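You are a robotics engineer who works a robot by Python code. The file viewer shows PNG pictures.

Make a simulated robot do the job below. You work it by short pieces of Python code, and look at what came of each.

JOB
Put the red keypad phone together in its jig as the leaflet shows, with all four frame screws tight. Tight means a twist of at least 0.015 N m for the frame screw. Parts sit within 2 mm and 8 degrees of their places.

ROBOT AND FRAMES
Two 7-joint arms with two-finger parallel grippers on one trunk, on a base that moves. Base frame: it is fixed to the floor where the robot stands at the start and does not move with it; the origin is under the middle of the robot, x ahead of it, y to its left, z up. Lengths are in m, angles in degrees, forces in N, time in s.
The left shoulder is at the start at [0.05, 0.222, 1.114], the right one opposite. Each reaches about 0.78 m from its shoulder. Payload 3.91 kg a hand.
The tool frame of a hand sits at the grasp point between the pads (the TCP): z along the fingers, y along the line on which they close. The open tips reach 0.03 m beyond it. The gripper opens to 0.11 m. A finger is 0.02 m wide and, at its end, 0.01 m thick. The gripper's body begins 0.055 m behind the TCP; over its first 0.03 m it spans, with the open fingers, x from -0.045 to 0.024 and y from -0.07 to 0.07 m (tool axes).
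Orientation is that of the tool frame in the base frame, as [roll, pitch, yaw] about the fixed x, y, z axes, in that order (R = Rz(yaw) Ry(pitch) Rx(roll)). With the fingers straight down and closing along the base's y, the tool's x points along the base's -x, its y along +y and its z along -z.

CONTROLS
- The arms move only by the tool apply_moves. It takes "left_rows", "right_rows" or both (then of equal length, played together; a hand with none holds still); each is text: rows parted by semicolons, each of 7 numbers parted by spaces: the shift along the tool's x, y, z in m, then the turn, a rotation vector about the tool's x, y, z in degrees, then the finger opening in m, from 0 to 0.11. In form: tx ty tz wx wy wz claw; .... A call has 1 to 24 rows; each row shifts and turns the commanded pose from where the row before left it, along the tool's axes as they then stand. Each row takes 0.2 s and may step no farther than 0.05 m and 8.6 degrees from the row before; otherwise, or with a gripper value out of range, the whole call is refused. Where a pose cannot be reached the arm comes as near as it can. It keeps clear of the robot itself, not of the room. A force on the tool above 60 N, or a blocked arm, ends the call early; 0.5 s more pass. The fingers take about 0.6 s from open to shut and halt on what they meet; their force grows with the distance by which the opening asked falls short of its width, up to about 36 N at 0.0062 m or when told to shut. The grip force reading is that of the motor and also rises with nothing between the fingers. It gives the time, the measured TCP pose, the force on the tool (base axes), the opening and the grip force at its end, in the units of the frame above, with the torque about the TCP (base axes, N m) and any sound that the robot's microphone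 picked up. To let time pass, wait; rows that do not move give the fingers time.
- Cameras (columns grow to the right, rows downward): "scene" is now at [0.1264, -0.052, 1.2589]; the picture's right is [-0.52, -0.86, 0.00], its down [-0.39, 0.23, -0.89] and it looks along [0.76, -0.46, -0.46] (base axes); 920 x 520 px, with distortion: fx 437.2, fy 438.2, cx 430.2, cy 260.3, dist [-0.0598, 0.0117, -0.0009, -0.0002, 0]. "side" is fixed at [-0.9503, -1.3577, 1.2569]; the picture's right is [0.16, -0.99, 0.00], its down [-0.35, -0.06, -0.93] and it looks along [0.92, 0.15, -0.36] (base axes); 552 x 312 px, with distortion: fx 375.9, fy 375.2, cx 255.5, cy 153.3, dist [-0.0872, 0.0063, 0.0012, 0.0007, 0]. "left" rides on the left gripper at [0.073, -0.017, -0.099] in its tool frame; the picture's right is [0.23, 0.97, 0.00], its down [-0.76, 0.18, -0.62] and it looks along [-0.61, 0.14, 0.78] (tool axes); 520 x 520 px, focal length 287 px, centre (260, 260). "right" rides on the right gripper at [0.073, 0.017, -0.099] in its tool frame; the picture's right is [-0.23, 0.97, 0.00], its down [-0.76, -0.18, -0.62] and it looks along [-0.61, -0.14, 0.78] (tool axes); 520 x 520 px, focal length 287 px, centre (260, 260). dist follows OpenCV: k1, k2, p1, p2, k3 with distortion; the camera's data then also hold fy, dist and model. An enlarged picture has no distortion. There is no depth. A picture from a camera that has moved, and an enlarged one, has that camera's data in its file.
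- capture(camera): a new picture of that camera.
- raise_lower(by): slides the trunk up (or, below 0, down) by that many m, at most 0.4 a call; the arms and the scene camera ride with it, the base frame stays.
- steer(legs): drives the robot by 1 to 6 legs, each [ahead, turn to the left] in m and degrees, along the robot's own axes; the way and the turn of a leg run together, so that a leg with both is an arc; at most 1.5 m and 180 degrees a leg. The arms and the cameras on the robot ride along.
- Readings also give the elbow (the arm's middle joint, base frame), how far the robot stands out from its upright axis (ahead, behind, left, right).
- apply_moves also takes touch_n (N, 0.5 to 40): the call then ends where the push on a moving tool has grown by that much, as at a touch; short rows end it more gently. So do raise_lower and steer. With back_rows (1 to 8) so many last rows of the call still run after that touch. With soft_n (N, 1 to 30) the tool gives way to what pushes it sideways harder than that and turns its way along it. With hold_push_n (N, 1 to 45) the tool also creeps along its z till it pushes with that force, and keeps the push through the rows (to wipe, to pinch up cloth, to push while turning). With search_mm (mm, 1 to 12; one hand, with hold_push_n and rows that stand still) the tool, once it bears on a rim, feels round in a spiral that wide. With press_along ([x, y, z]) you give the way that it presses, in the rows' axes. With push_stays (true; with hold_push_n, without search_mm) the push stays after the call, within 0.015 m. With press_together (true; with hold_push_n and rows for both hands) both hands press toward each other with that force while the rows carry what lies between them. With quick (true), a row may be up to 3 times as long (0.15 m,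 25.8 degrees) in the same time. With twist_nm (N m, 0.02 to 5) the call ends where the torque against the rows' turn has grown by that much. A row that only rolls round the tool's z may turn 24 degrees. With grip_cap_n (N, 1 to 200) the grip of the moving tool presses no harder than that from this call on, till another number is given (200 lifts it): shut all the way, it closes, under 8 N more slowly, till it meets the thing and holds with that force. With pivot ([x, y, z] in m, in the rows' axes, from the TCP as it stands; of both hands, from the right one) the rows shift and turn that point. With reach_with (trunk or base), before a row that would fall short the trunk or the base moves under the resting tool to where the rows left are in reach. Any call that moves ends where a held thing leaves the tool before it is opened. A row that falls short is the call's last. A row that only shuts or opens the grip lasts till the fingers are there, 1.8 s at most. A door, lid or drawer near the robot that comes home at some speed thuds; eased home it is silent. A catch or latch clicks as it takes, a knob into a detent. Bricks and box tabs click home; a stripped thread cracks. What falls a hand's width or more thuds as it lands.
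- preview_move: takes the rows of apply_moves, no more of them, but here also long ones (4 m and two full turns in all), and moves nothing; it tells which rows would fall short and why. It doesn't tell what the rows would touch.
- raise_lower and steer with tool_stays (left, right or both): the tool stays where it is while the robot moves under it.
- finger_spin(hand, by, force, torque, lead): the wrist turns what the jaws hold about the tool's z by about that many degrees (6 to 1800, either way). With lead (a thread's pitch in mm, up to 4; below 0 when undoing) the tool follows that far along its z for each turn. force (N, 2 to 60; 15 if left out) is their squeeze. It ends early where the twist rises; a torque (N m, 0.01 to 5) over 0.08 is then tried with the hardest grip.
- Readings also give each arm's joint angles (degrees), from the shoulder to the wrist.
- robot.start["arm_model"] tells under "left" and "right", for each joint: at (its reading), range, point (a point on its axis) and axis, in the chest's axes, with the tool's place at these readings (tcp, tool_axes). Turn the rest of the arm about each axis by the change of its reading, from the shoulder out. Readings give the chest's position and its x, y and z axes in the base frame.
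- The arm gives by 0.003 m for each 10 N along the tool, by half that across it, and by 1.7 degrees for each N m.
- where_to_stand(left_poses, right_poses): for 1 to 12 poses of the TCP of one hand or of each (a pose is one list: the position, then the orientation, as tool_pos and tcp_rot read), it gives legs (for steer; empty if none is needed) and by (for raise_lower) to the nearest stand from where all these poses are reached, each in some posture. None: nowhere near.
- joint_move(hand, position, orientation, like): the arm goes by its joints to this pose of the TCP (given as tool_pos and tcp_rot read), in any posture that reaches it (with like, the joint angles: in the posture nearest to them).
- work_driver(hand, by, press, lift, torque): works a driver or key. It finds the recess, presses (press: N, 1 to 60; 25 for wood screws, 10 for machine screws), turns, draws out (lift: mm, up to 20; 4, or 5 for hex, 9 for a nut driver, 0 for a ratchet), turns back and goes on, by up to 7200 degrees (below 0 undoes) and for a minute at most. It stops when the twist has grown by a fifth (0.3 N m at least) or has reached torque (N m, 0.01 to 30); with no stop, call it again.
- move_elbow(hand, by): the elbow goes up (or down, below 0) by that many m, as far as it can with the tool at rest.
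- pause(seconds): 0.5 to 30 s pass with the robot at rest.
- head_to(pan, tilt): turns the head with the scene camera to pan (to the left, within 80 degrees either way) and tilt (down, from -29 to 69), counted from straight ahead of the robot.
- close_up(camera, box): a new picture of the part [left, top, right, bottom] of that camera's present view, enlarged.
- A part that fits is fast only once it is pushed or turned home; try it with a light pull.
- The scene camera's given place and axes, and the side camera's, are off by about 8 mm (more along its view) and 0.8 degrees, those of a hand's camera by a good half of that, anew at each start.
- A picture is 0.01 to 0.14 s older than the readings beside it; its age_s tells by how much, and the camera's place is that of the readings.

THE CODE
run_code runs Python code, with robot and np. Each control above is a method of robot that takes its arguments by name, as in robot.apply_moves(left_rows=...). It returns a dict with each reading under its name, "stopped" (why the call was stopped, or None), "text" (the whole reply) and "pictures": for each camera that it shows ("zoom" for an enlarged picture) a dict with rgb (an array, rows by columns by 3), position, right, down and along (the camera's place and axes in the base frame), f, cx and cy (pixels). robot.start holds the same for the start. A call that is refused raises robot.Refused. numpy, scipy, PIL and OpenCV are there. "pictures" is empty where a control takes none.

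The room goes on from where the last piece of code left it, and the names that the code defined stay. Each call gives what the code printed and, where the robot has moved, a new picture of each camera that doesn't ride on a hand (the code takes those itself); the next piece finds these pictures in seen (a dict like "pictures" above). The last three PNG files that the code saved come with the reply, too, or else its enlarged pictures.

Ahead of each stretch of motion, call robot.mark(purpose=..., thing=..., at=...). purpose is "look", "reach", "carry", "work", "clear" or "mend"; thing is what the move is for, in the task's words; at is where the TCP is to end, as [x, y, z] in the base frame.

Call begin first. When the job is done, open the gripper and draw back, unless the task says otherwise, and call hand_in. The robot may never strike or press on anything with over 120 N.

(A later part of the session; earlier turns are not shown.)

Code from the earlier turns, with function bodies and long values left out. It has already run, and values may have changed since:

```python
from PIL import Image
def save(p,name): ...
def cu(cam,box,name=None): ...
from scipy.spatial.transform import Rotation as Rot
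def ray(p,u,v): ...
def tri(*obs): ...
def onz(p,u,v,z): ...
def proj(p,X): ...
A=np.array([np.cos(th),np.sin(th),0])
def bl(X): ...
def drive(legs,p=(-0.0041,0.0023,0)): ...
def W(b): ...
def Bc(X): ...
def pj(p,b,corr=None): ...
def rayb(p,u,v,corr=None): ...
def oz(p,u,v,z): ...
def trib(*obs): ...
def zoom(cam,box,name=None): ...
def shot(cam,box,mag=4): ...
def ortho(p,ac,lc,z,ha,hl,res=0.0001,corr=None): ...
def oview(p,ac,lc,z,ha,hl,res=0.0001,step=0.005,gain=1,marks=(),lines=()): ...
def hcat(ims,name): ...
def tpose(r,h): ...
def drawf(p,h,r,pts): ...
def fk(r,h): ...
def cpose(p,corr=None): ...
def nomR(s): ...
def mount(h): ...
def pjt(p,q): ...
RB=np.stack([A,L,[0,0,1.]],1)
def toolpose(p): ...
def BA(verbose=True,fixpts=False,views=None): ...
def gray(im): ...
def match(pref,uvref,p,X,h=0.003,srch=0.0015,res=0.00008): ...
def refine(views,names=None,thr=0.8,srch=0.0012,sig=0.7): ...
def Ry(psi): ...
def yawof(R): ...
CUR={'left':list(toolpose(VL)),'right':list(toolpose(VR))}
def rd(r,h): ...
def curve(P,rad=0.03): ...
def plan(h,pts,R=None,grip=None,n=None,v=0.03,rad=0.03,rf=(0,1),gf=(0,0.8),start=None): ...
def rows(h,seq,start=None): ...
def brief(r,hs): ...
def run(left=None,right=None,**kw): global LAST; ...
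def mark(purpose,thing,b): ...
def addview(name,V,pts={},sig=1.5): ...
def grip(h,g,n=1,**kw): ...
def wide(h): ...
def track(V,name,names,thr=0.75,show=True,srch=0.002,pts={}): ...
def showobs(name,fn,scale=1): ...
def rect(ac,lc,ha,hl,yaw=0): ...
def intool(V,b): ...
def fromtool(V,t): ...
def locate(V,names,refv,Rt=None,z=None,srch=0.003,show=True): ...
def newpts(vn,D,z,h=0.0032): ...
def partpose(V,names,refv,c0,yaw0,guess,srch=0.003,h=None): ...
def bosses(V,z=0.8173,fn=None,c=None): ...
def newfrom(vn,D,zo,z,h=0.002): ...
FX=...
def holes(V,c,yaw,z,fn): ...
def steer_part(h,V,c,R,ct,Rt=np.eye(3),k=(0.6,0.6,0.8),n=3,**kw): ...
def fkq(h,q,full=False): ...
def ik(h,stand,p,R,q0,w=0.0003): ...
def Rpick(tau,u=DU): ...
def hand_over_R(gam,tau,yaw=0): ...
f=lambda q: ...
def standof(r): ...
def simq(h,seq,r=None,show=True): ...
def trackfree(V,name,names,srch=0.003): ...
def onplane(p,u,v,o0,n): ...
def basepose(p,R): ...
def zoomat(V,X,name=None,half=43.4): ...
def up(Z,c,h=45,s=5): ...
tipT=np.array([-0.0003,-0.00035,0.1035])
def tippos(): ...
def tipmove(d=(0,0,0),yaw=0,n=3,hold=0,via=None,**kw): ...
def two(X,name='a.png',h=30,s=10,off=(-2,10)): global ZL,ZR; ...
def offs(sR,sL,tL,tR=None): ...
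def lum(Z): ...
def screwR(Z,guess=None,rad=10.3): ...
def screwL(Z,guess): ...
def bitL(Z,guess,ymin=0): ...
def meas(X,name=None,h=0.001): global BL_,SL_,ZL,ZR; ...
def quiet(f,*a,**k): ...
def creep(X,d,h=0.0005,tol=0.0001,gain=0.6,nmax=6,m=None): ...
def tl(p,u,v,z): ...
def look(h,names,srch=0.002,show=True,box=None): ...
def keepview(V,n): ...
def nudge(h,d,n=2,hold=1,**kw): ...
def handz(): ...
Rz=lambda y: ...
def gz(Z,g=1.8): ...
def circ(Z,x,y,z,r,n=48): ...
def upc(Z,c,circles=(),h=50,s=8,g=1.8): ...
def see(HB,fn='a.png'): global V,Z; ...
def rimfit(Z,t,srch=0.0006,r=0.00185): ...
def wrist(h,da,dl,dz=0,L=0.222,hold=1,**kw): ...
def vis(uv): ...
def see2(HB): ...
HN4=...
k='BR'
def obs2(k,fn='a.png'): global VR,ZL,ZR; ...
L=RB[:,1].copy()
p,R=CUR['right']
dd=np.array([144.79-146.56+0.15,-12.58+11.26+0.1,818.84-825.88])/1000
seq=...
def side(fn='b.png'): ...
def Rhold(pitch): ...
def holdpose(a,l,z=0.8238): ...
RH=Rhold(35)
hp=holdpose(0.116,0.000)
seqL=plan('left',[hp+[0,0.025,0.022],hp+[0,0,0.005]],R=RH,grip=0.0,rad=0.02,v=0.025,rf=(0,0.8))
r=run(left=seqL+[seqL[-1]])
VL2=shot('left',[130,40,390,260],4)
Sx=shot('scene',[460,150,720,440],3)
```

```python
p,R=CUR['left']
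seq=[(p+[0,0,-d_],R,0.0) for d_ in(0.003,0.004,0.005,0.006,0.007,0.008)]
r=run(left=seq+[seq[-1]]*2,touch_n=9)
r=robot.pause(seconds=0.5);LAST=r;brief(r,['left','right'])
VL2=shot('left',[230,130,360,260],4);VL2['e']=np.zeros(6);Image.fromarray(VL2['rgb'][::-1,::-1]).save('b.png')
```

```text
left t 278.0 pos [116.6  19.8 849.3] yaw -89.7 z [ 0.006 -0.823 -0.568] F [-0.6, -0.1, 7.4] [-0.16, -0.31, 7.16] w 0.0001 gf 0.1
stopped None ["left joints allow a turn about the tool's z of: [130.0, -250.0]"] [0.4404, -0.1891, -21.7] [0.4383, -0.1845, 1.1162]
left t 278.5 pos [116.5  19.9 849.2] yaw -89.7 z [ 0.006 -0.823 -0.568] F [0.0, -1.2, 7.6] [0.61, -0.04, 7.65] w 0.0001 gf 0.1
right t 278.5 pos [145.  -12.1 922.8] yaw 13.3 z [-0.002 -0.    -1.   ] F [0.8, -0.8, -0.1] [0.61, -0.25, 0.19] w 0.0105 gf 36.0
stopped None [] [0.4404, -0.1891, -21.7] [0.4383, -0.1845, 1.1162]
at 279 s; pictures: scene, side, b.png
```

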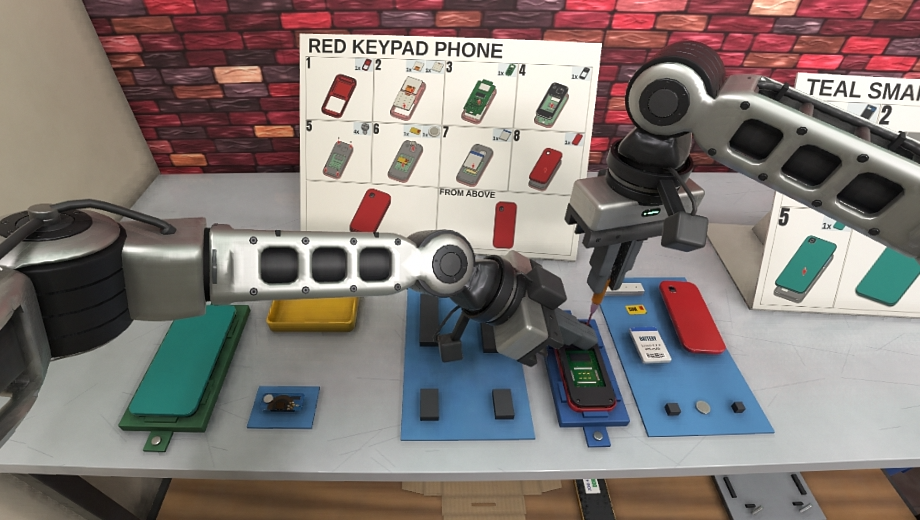

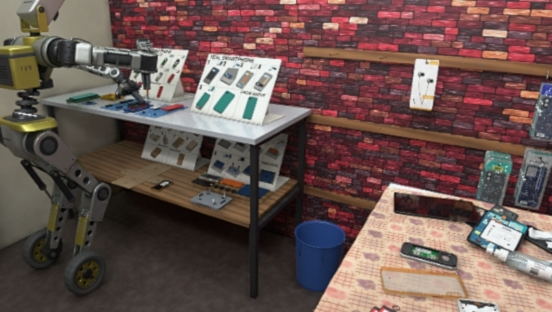

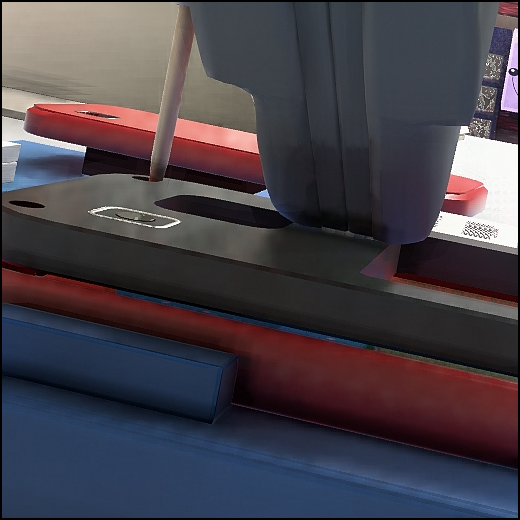

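```python
p,R=CUR['right']
mark('mend','screwdriver',p+[0,0,0.007])
seq=[(p+[0,0,d_],R,0.0) for d_ in(0.001,0.002,0.003,0.004,0.0055,0.007)]
r=run(right=seq+[seq[-1]]*2,touch_n=6);brief(r,['left'])
def lz(fn='b.png',box=[240,140,327,227]):
    Zl=zoom('left',box);Image.fromarray(gz(Zl,1.3)['rgb'][::-1,::-1]).save(fn);return Zl
Zl=lz()
def rz(fn='a.png',g=1.8):
    "right camera at the driver's tip"
    t_,R_=mount('right');Y=(tipT-t_)@R_;u,v=260+286.9*Y[0]/Y[2],260+286.9*Y[1]/Y[2]
    Zr=zoom('right',[u-43.4,v-43.4,u+43.4,v+43.4]);Zr['e']=np.zeros(6);I=up(gz(Zr,g),pjt(Zr,tipT),40,9)
    if fn:I.save(fn)
    return Zr,I
Zr,_=rz()
```

```text
right t 280.3 pos [144.1 -11.1 931. ] yaw 13.3 z [-0.002  0.001 -1.   ] F [0.2, 1.3, -0.1] [0.04, -0.11, 0.19] w 0.0105 gf 35.9
stopped None ["right joints allow a turn about the tool's z of: [130.0, -210.0]"] [0.4404, -0.1891, -21.7] [0.4382, -0.1845, 1.1162]
left t 280.3 pos [116.5  19.9 849.2] yaw -89.7 z [ 0.006 -0.823 -0.568] F [-0.3, -0.5, 7.7] [-0.25, -0.12, 7.59] w 0.0001 gf 0.0
stopped None ["right joints allow a turn about the tool's z of: [130.0, -210.0]"] [0.4404, -0.1891, -21.7] [0.4382, -0.1845, 1.1162]
at 280 s; pictures: scene, side, b.png, a.png
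```

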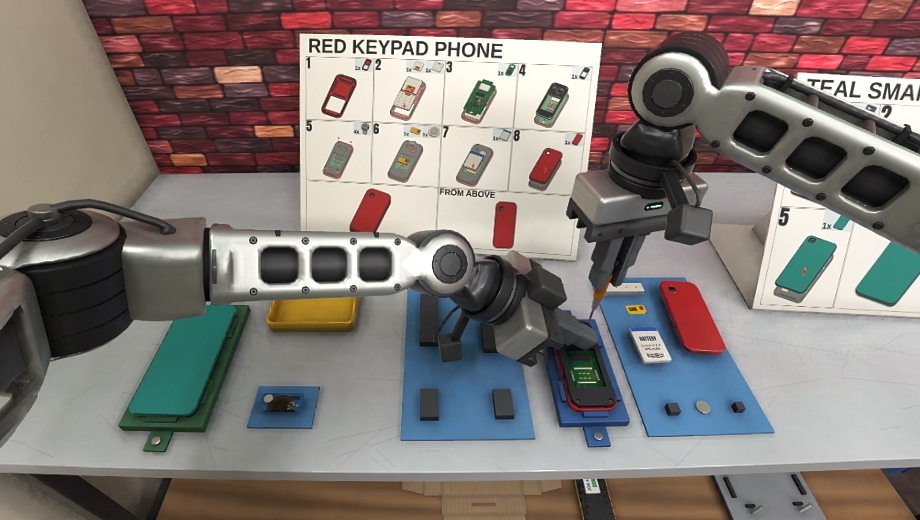

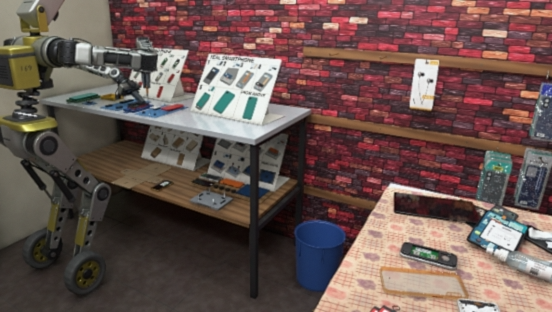

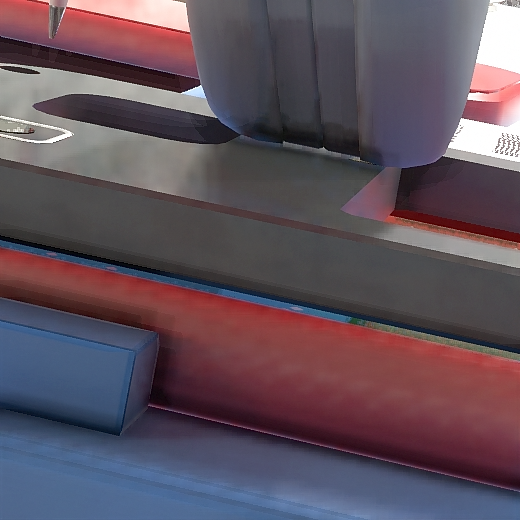

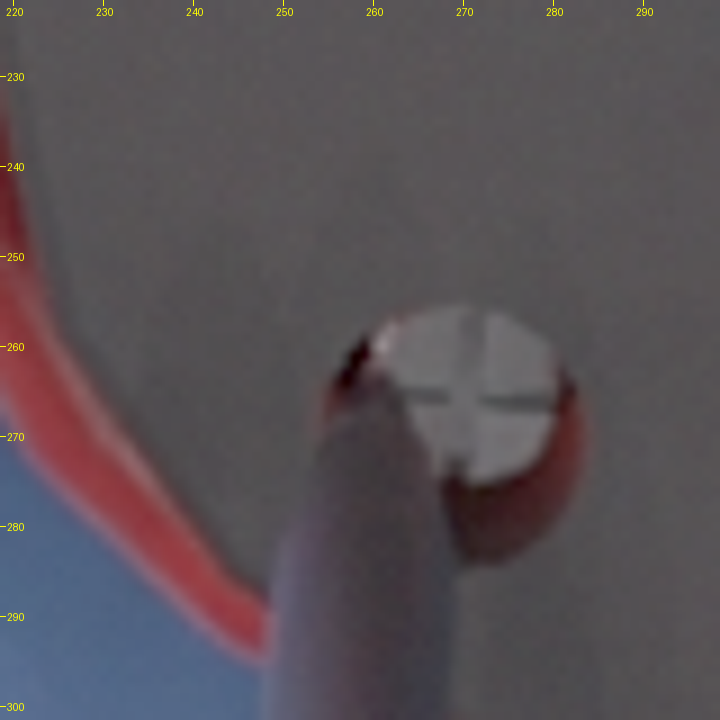

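```python
BOXL=[275,175,362,262]
def lz(fn='b.png',box=None,c=None,h=45,s=9):
    Zl=zoom('left',box or BOXL);Zl['e']=np.zeros(6)
    I=up(gz(Zl,1.2),c or (270,265),h,s)
    if fn:I.save(fn)
    return Zl,I
Zl,I=lz(h=60,s=8)
save(Zl,'a.png')
```

```text
at 280 s; pictures: b.png, a.png
```

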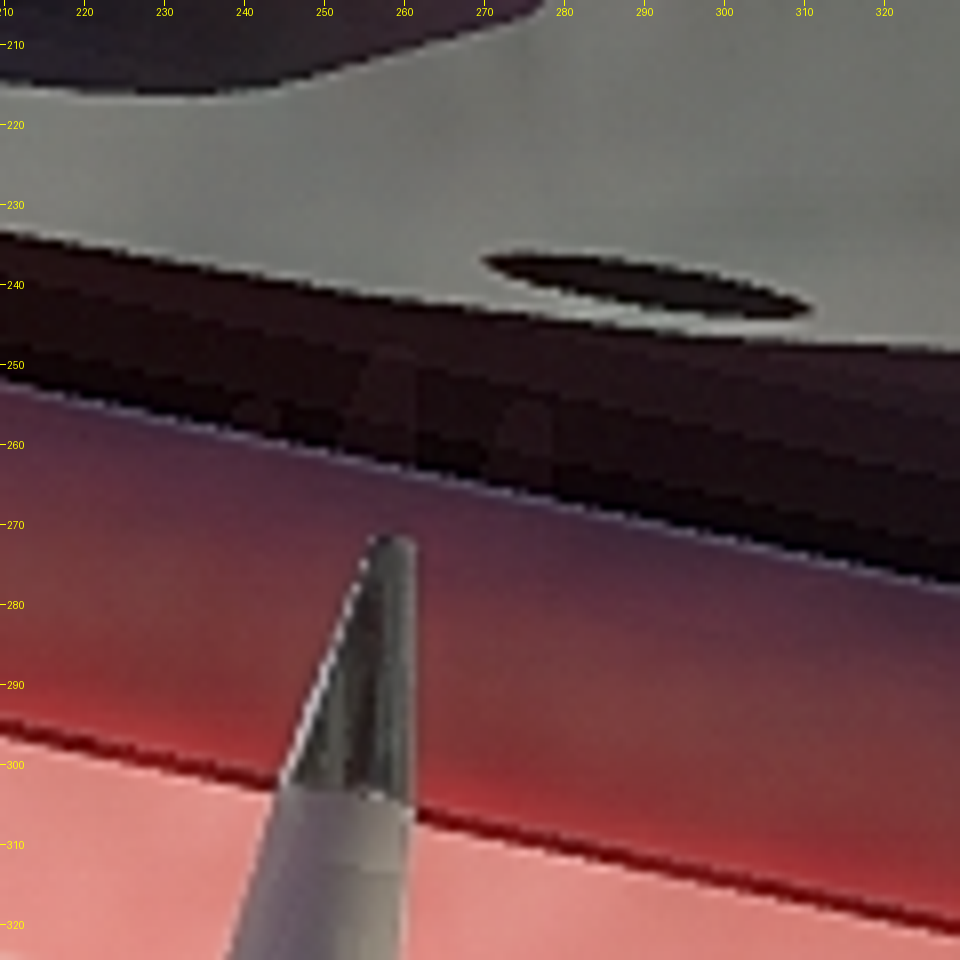

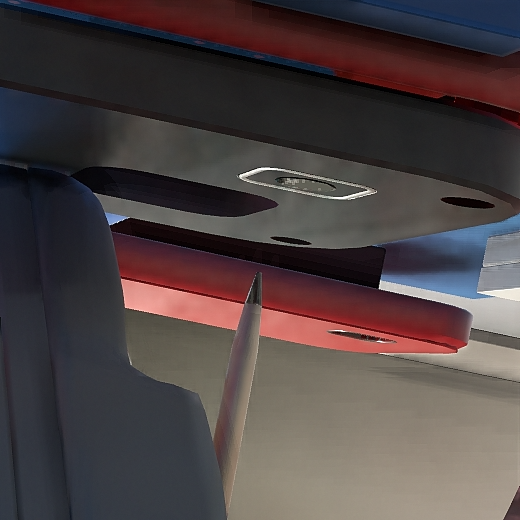

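```python
def jac(Zc,X):
    return np.stack([(pj(Zc,X+e*1e-4)-pj(Zc,X))/1e-4 for e in np.eye(3)],1)
def rel(H,*obs):
    "obs: (picture, hole px, tip px); gives tip minus hole"
    J=np.vstack([jac(z_,H) for z_,_,_ in obs]);b=np.concatenate([np.array(t_,float)-np.array(h_,float) for _,h_,t_ in obs])
    d_=np.linalg.lstsq(J,b,rcond=None)[0];print('tip-hole',(d_*1000).round(2),'res',(J@d_-b).round(1));return d_
d_=rel(HN4['BR'],(Zl,(290.3,240.3),(258.5,271.5)),(Zr,(268.5,270),(260,262.5)))
print(jac(Zl,HN4['BR'])/1000,jac(Zr,HN4['BR'])/1000)
mark('reach','frame screw',CUR['right'][0]-d_)
r=tipmove((-d_[0],-d_[1],-d_[2]+0.0003),n=2,hold=1)
def both(fn='a.png',cl=(285,255)):
    global Zl,Zr
    Zl,I1=lz(None,c=cl,h=32,s=10);Zr,I2=rz(None);I2=up(gz(Zr,1.8),(260,260),32,10);hcat([I2,I1],fn)
both()
```

```text
tip-hole [-2.08 -0.93  3.16] res [-0.2 -0.1  0.1  0.3]
[[10.4102  3.9365 -2.1065]
 [ 2.1617 -0.9965 10.9522]] [[ 0.0792  8.1526 -0.2111]
 [ 8.0108  0.0598  3.0094]]
right t 281.0 pos [147.4 -11.2 927.3] yaw 13.3 z [-0.004  0.001 -1.   ] F [-0.7, 0.7, 0.0]  w 0.0105 gf 36.7
stopped None ["right joints allow a turn about the tool's z of: [130.0, -210.0]"] [0.4404, -0.1891, -21.7] [0.4382, -0.1845, 1.1162]
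at 281 s; pictures: scene, side, a.png
```

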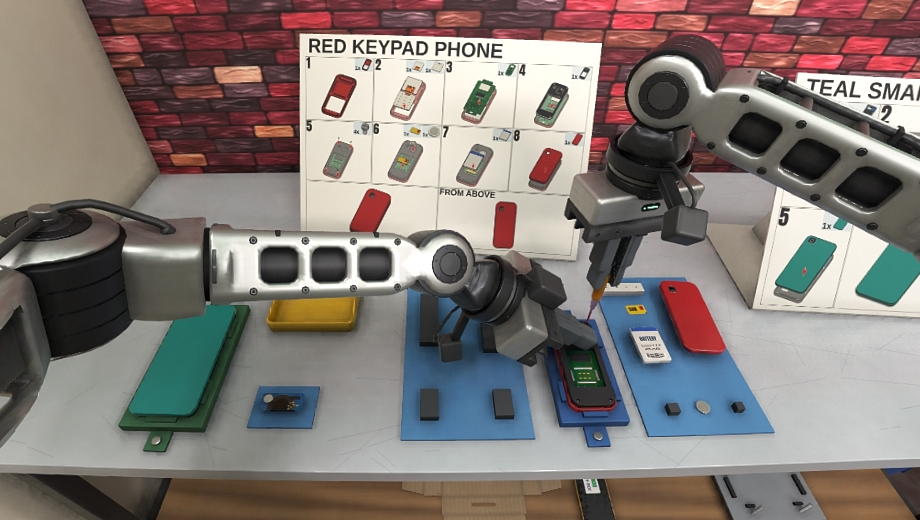

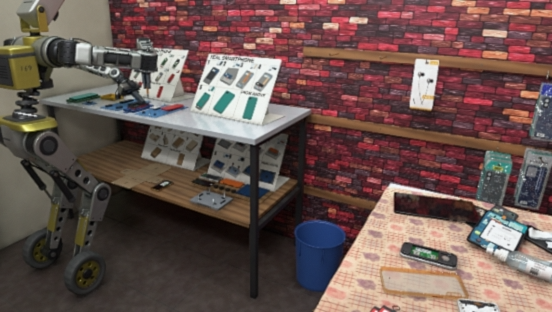

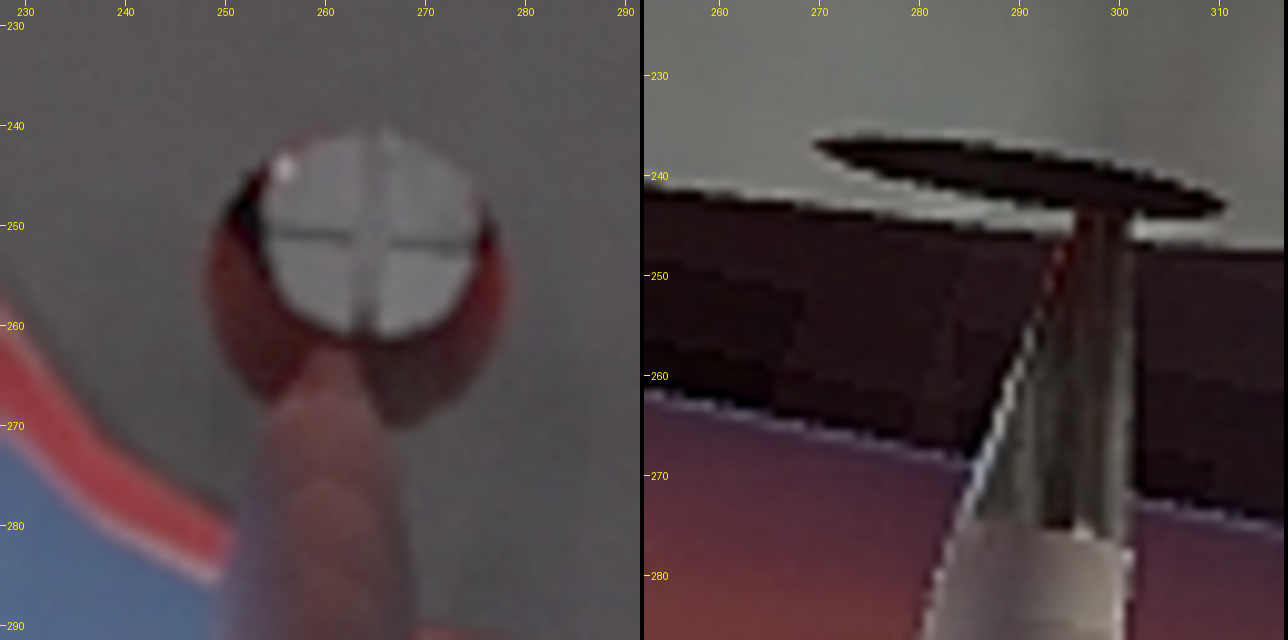

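```python
HL=(290.3,240.3)
d_=rel(HN4['BR'],(Zl,HL,(298.5,243)),(Zr,(263.2,255.5),(260,262.3)))
r=tipmove((-0.0007,0.0004,-0.001),n=1,hold=1)
both()
```

```text
tip-hole [ 0.89 -0.37  0.02] res [-0.4 -0.2  0.2  0.6]
right t 281.6 pos [146.7 -10.  925.8] yaw 13.4 z [-0.002  0.001 -1.   ] F [0.2, -0.5, 0.1]  w 0.0105 gf 36.1
stopped None ["right joints allow a turn about the tool's z of: [130.0, -210.0]"] [0.4404, -0.1891, -21.7] [0.4382, -0.1845, 1.1162]
at 282 s; pictures: scene, side, a.png
```

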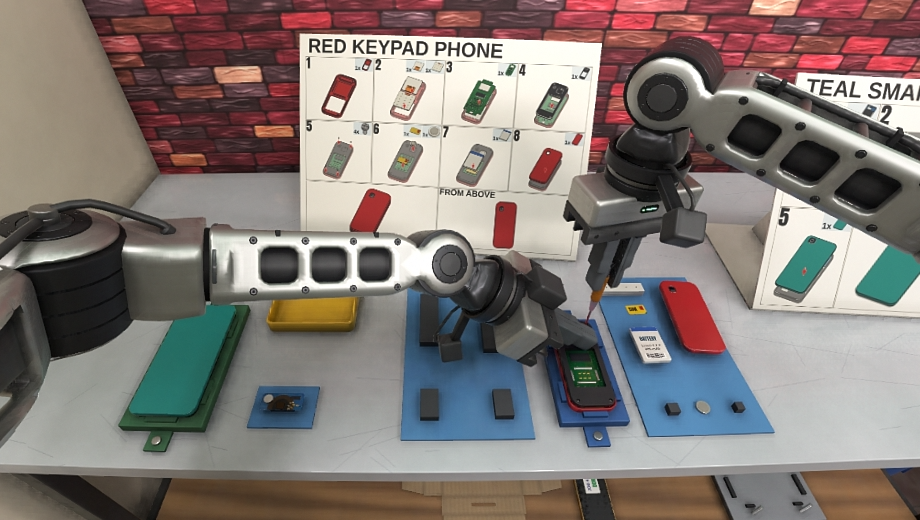

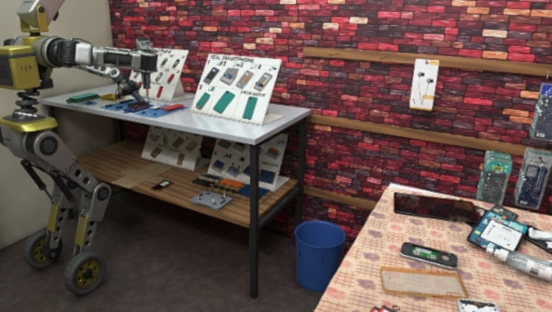

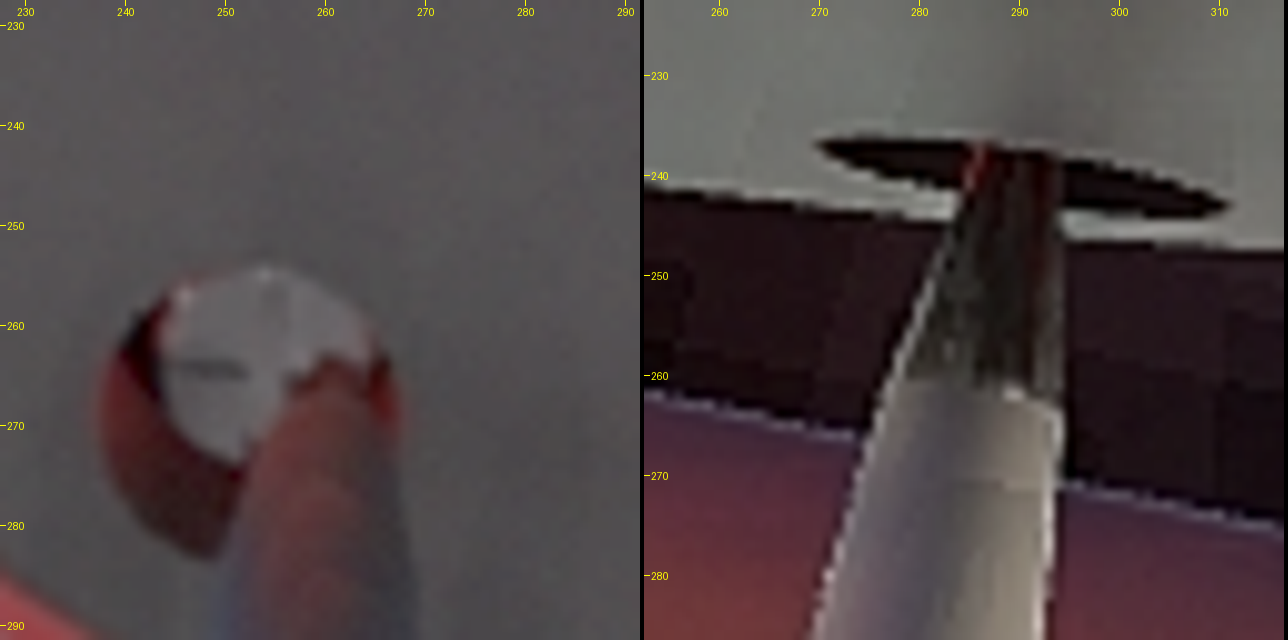

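```python
d_=rel(HN4['BR'],(Zl,HL,(291.9,229.3)),(Zr,(252.7,268.5),(260.5,262.5)))
T0=[]
for i in range(2):
    VR=look('right',FX,srch=0.003);tp=fromtool(VR,tipT);print(tp*1000);T0.append(tp)
HT=np.mean(T0,0)-d_;print('hole in tracked terms',HT*1000)
print(LAST['right_joint angles'])
save(gz(VR,1.2),'a.png')
```

```text
tip-hole [-0.39  0.93 -0.85] res [-0.2 -0.1  0.1  0.2]
R74 10 marks rms 0.8 tool [145.78  -9.91 925.49] yaw 13.34 [-0.0052  0.0016 -1.    ] vs aim [ 0.26  0.17 -1.52]
[145.6166 -10.0139 821.9878]
R75 10 marks rms 0.8 tool [145.79  -9.91 925.48] yaw 13.34 [-0.0052  0.0016 -1.    ] vs aim [ 0.27  0.16 -1.53]
[145.6251 -10.0175 821.9798]
hole in tracked terms [146.0091 -10.9489 822.836 ]
[76.9, 39.2, -71.7, 94.5, 80.7, -100.6, 39.1]
at 282 s; pictures: none, as the robot has not moved
```

```python
def tipoff():
    global VR
    VR=look('right',FX,srch=0.003,show=False);tp=fromtool(VR,tipT);q,Q=toolpose(VR)
    print('tip-hole',((tp-HT)*1000).round(2),'tip vs aim',((tp-CUR['right'][0]-CUR['right'][1]@tipT)*1000).round(2),'yaw %.1f'%yawof(Q),Q[:2,2].round(4));return tp-HT
r=tipmove((0.0002,-0.0005,-0.0003),n=1,hold=1);e=tipoff();both()
```

```text
right t 282.3 pos [147.1 -11.  925.4] yaw 13.3 z [-0.002  0.001 -1.   ] F [0.7, -0.4, -0.5]  w 0.0105 gf 35.4
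stopped None ["right joints allow a turn about the tool's z of: [130.0, -210.0]"] [0.4404, -0.1891, -21.7] [0.4382, -0.1845, 1.1162]
tip-hole [ 0.4  -0.16 -1.51] tip vs aim [ 0.32 -0.26 -1.89] yaw 13.4 [-0.0047  0.0012]
at 282 s; pictures: scene, side, a.png
```

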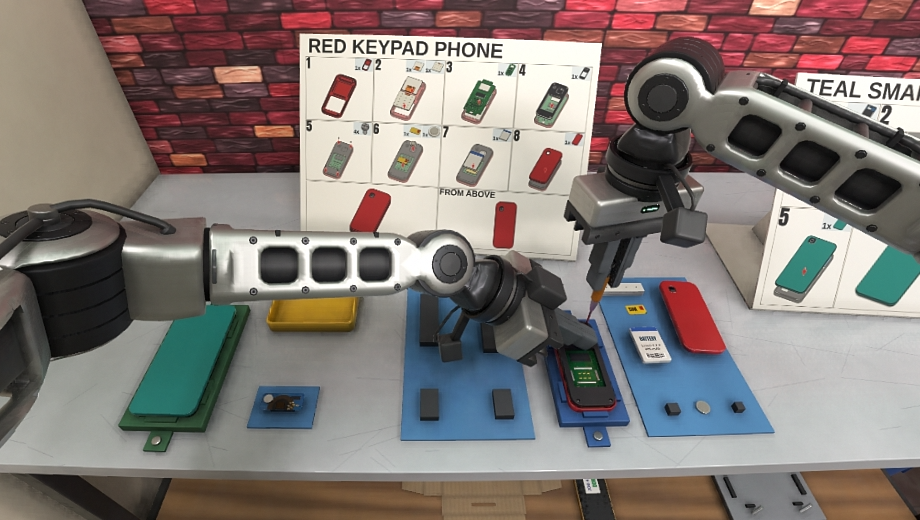

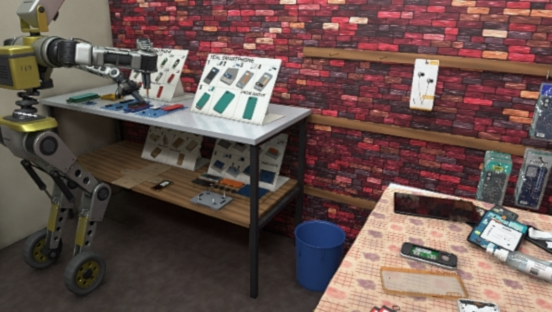

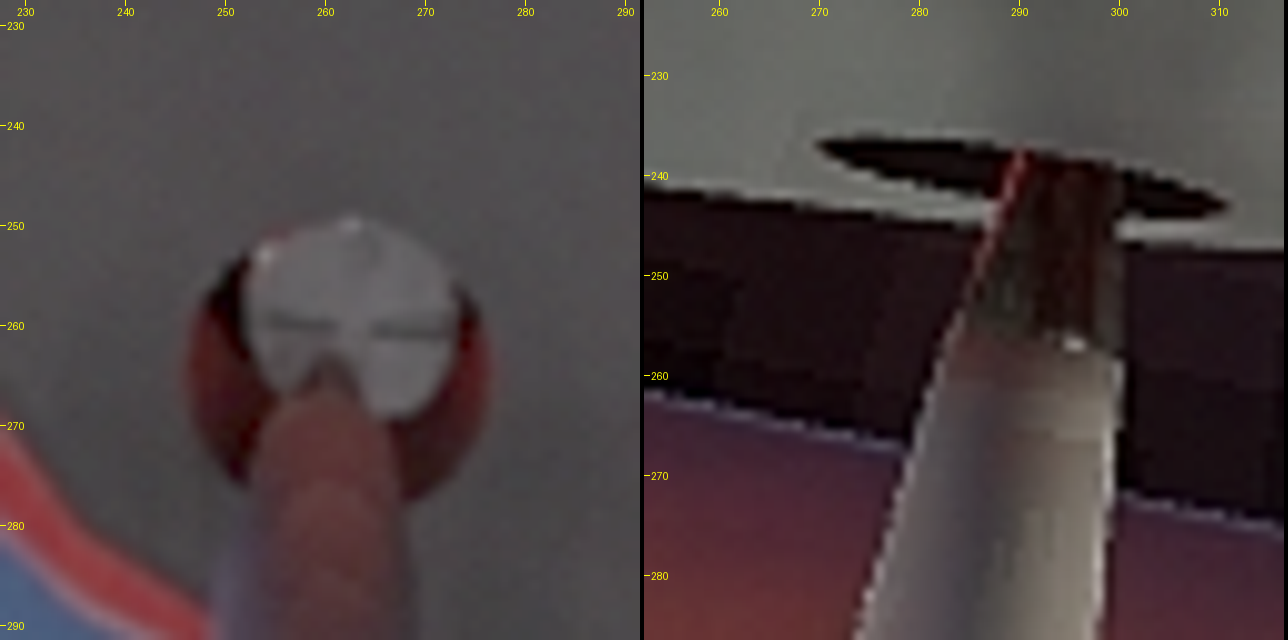

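```python
r=tipmove((-0.0002,0.00015,-0.0007),n=2,hold=2);e=tipoff();both()
```

```text
right t 283.2 pos [146.6 -10.7 924.9] yaw 13.3 z [-0.002  0.001 -1.   ] F [0.3, 0.3, 0.2] [-0.29, 0.21, 0.3] w 0.0105 gf 36.2
stopped None ["right joints allow a turn about the tool's z of: [130.0, -210.0]"] [0.4404, -0.1891, -21.7] [0.4382, -0.1845, 1.1162]
tip-hole [-0.27  0.11 -1.94] tip vs aim [-0.15 -0.14 -1.62] yaw 13.4 [-0.0045  0.0012]
at 283 s; pictures: scene, side, a.png
```

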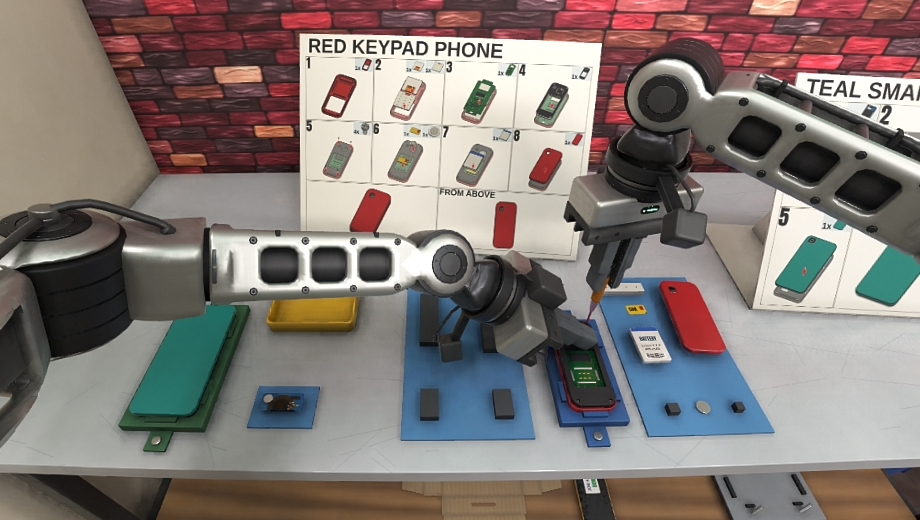

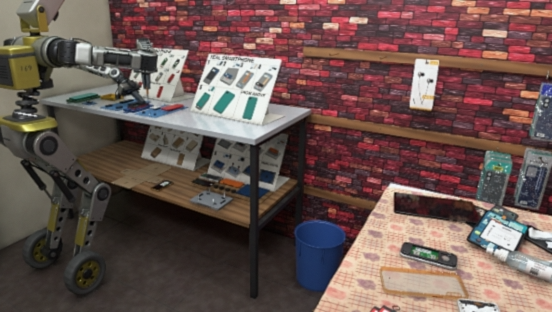

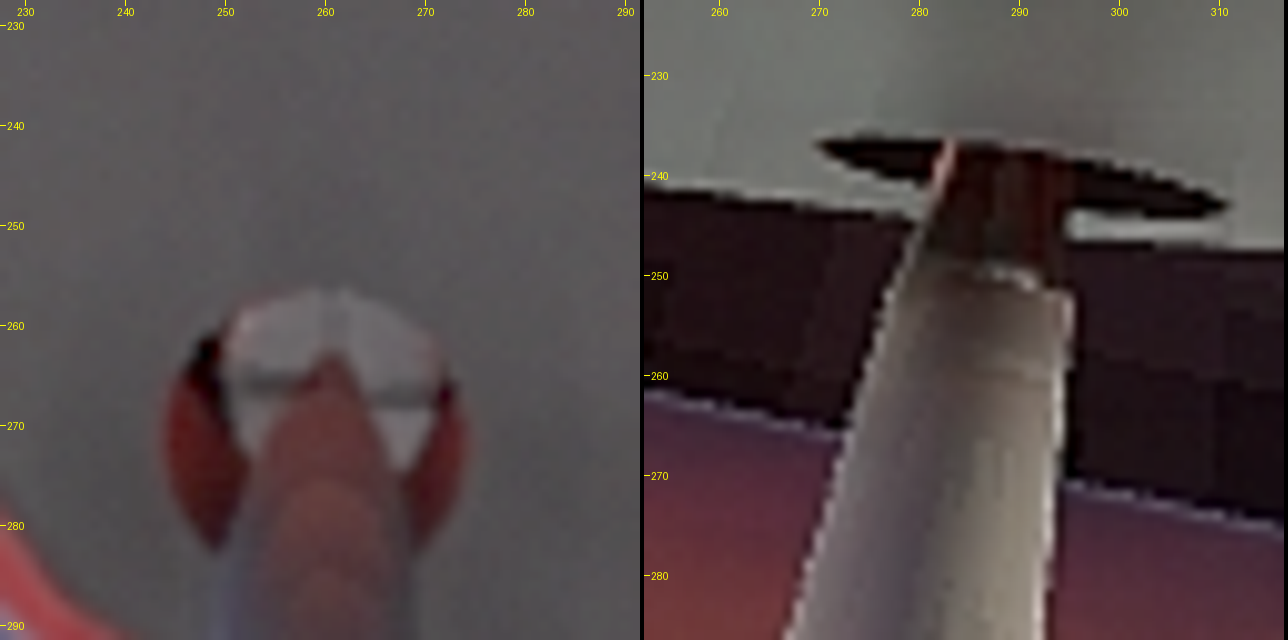

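```python
mark('work','frame screw',CUR['right'][0]-[0,0,0.002])
r=tipmove((0.0001,0.0,-0.0015),n=3,hold=2);e=tipoff();both()
```

```text
right t 284.3 pos [145.5 -10.2 925.8] yaw 13.3 z [-0.002 -0.    -1.   ] F [0.2, -0.5, 1.7] [0.13, -0.15, 1.75] w 0.0105 gf 35.8
stopped None ["right joints allow a turn about the tool's z of: [130.0, -210.0]"] [0.4404, -0.1891, -21.7] [0.4382, -0.1844, 1.1162]
tip-hole [-0.34  0.06 -2.14] tip vs aim [-0.32 -0.19 -0.32] yaw 13.3 [-0.0024  0.0009]
at 284 s; pictures: scene, side, a.png
```

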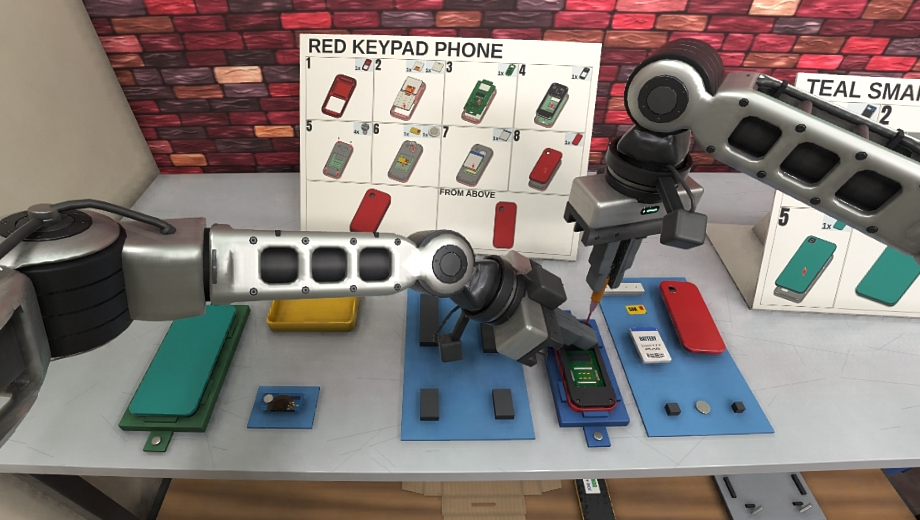

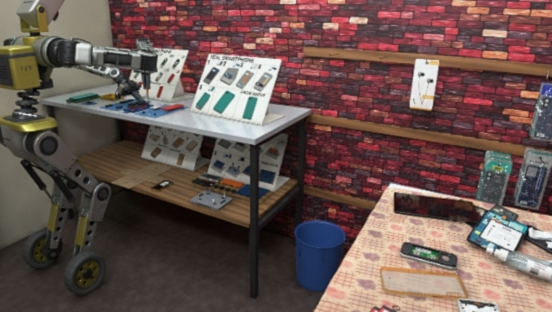

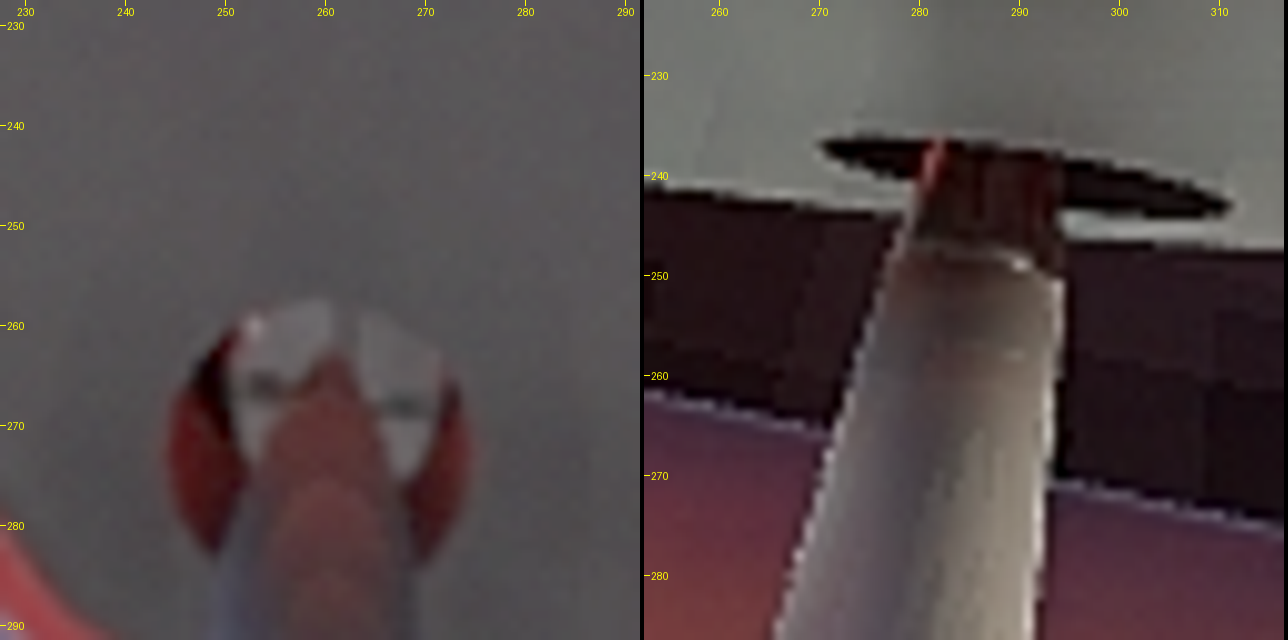

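```python
r=tipmove((0.0004,0.0,-0.0018),n=2,hold=2);e=tipoff();both('b.png')
r=tipmove((0,0,0),yaw=-60,hold=2);print(r['right_torque']);e=tipoff();both()
```

```text
right t 285.2 pos [146.5 -10.7 924.1] yaw 13.3 z [-0.005 -0.001 -1.   ] F [-0.8, 0.2, 6.6] [-1.48, -0.02, 6.74] w 0.0105 gf 36.4
stopped None ["right joints allow a turn about the tool's z of: [130.0, -210.0]"] [0.4404, -0.1891, -21.7] [0.4381, -0.1849, 1.1172]
tip-hole [-0.22  0.04 -2.37] tip vs aim [-0.6  -0.21  1.26] yaw 13.3 [-0.0069  0.0008]
right t 287.7 pos [147.3 -10.6 925.2] yaw -46.3 z [-0.004  0.004 -1.   ] F [-0.2, 0.7, 5.4] [-0.78, 1.75, 5.87] w 0.0105 gf 35.6
stopped None ["right joints allow a turn about the tool's z of: [70.0, -270.0]"] [0.4404, -0.1891, -21.7] [0.4382, -0.1849, 1.1172]
[0.11, 0.09, 0.02]
tip-hole [ 0.15  0.1  -2.24] tip vs aim [-0.23 -0.15  1.38] yaw -46.3 [-0.0037  0.0064]
at 288 s; pictures: scene, side, b.png, a.png
```

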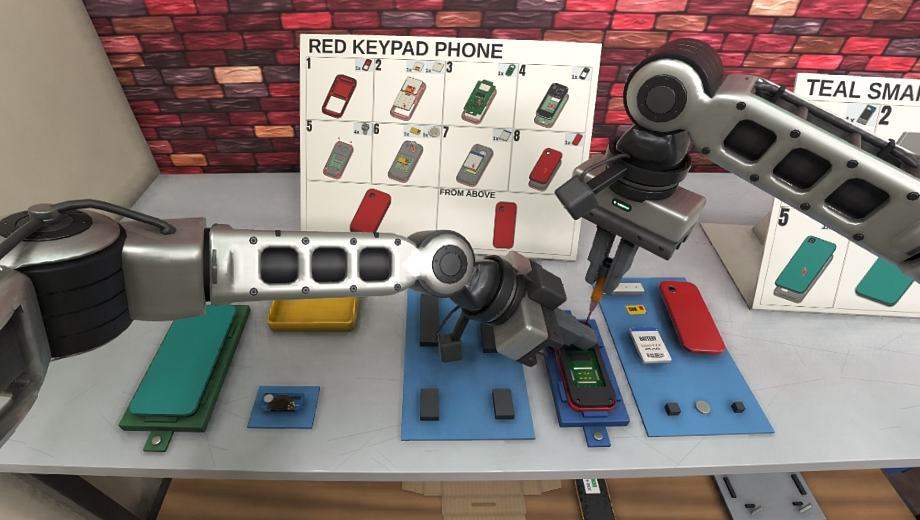

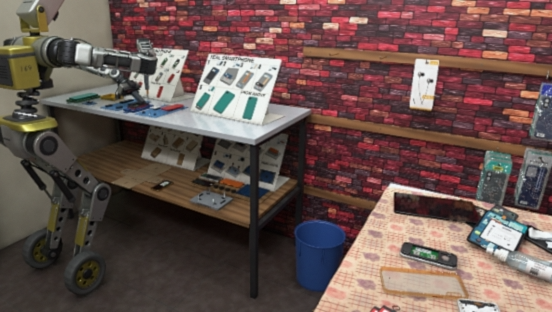

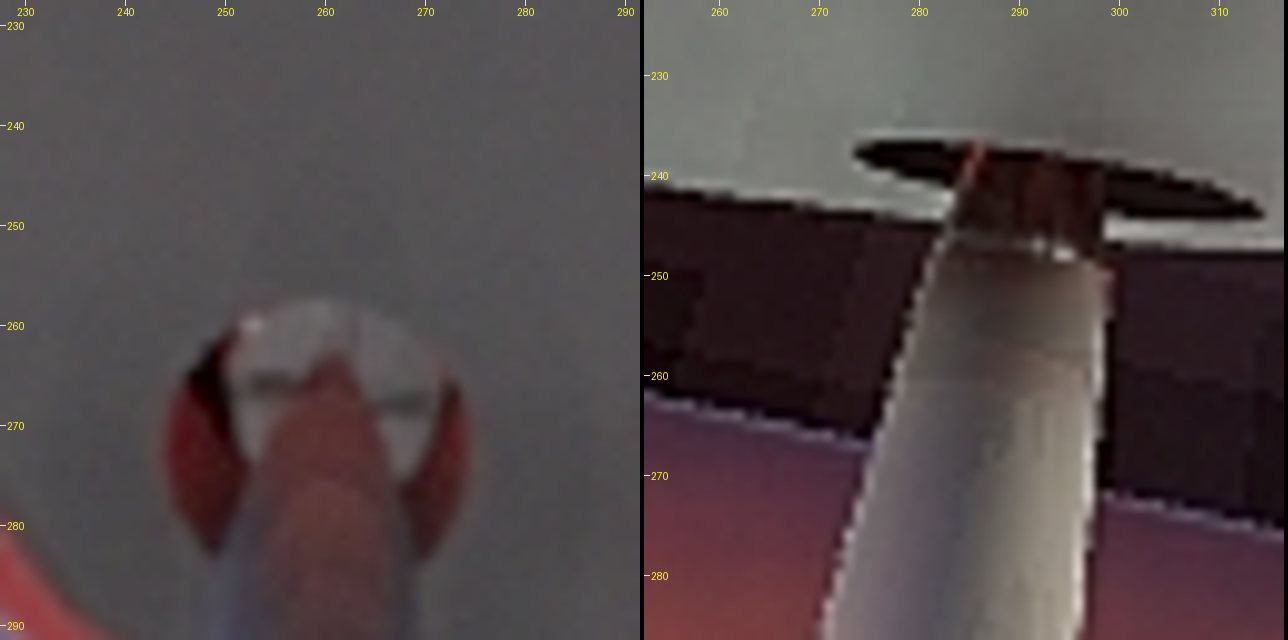

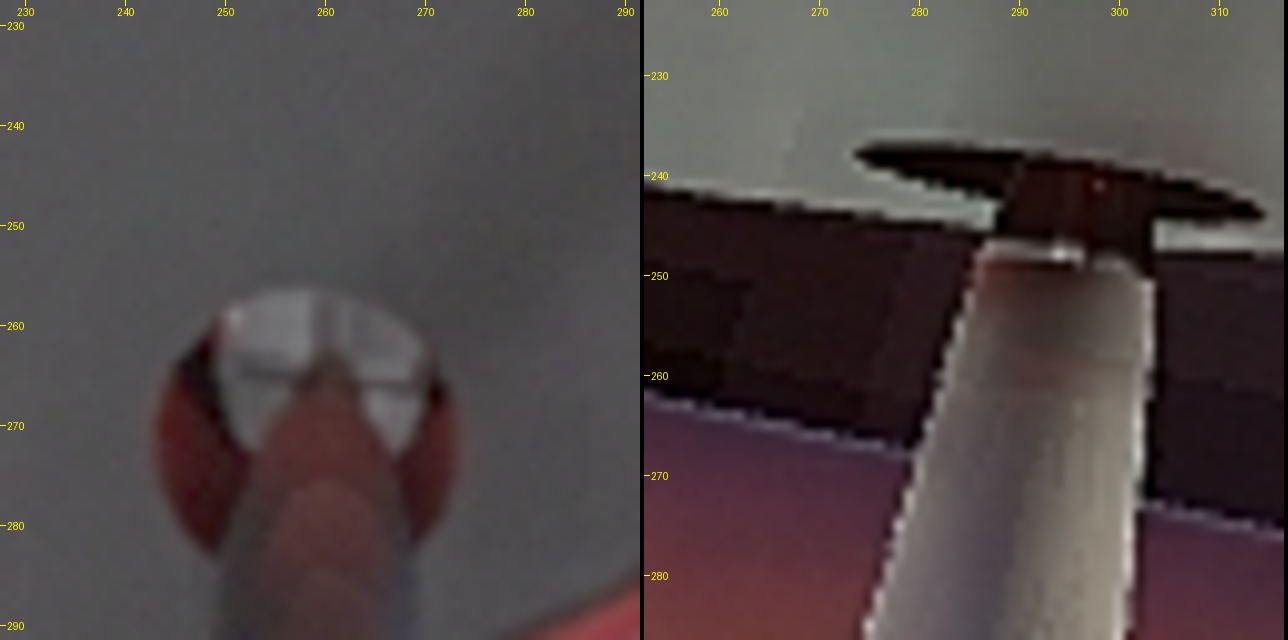

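```python
def roll(deg,step=18,hold=0,**kw):
    "turn the driver about its tip, clockwise from above for deg>0"
    global LAST
    n=int(np.ceil(abs(deg)/step));txt='; '.join(['0 0 0 0 0 %.3f 0'%(deg/n)]*n+['0 0 0 0 0 0 0']*hold)
    p,R=CUR['right'];t0=p+R@tipT
    r=robot.apply_moves(right_rows=txt,pivot=[float(x) for x in tipT],**kw);LAST=r
    done=deg
    if r['stopped']:done=(yawof(R)-yawof(rd(r,'right')[1])-deg/2+180)%360-180+deg/2
    Rn=R@Rot.from_euler('z',done,degrees=True).as_matrix();CUR['right']=[t0-Rn@tipT,Rn]
    brief(r,['right']);print('torque',r['right_torque'],'done %.0f'%done,r['right_joint angles']);return r
try:
    r=roll(62,step=16,hold=2,twist_nm=0.025)
except robot.Refused as ex:print(ex)
e=tipoff();both()
```

```text
right t 289.3 pos [147.8 -10.9 925.1] yaw -108.3 z [-0.     0.006 -1.   ] F [1.1, 0.5, 5.2] [0.63, 0.81, 5.54] w 0.0105 gf 35.8
stopped None ["right joints allow a turn about the tool's z of: [10.0, -330.0]"] [0.4404, -0.1891, -21.7] [0.4384, -0.1834, 1.1141]
torque [0.09, -0.04, 0.01] done 62 [71.7, 37.6, -64.2, 94.2, 76.5, -104.6, 159.7]
tip-hole [-0.1  -0.2  -2.33] tip vs aim [-0.48 -0.45  1.29] yaw -108.5 [0.0009 0.0079]
at 289 s; pictures: scene, side, a.png
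```

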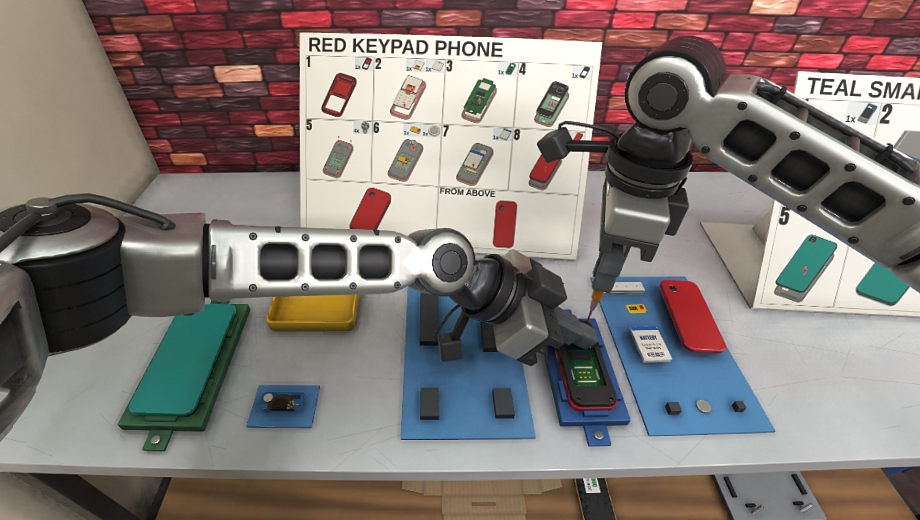

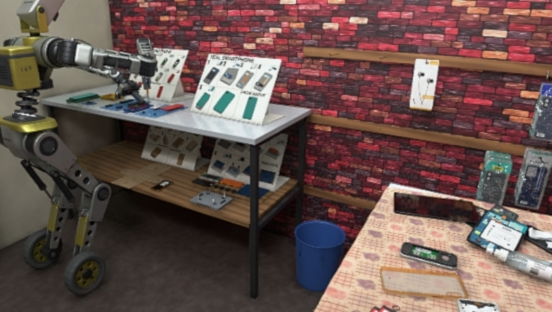

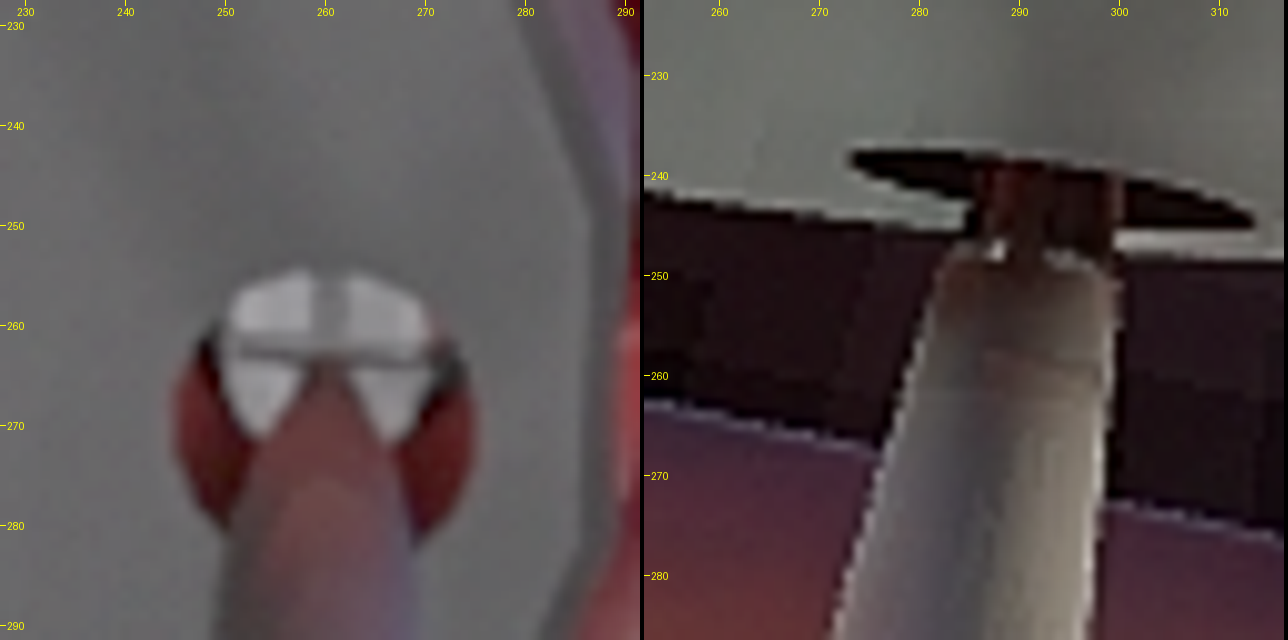

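```python
r=tipmove((-0.0001,0.0,-0.0+0.0042),n=2,hold=0)
r=roll(-270,step=22.5,hold=1)
e=tipoff();both()
```

```text
right t 290.1 pos [147.7 -10.9 926.4] yaw -108.5 z [-0.004  0.003 -1.   ] F [0.7, -0.6, -0.2]  w 0.0105 gf 36.2
stopped None ["right joints allow a turn about the tool's z of: [10.0, -330.0]"] [0.4404, -0.1891, -21.7] [0.4386, -0.1838, 1.1141]
right t 293.1 pos [146.3 -11.4 926.7] yaw 161.1 z [ 0.004  0.006 -1.   ] F [0.5, 0.4, -0.4]  w 0.0105 gf 36.0
stopped None ["right joints allow a turn about the tool's z of: [280.0, -60.0]"] [0.4404, -0.1891, -21.7] [0.4387, -0.1838, 1.114]
torque [-0.02, -0.13, 0.04] done -270 [80.4, 40.6, -76.4, 95.0, 83.2, -97.4, -108.3]
tip-hole [-1.23 -0.67 -1.01] tip vs aim [-1.51 -0.92 -1.58] yaw 161.2 [0.0067 0.0042]
at 293 s; pictures: scene, side, a.png
```

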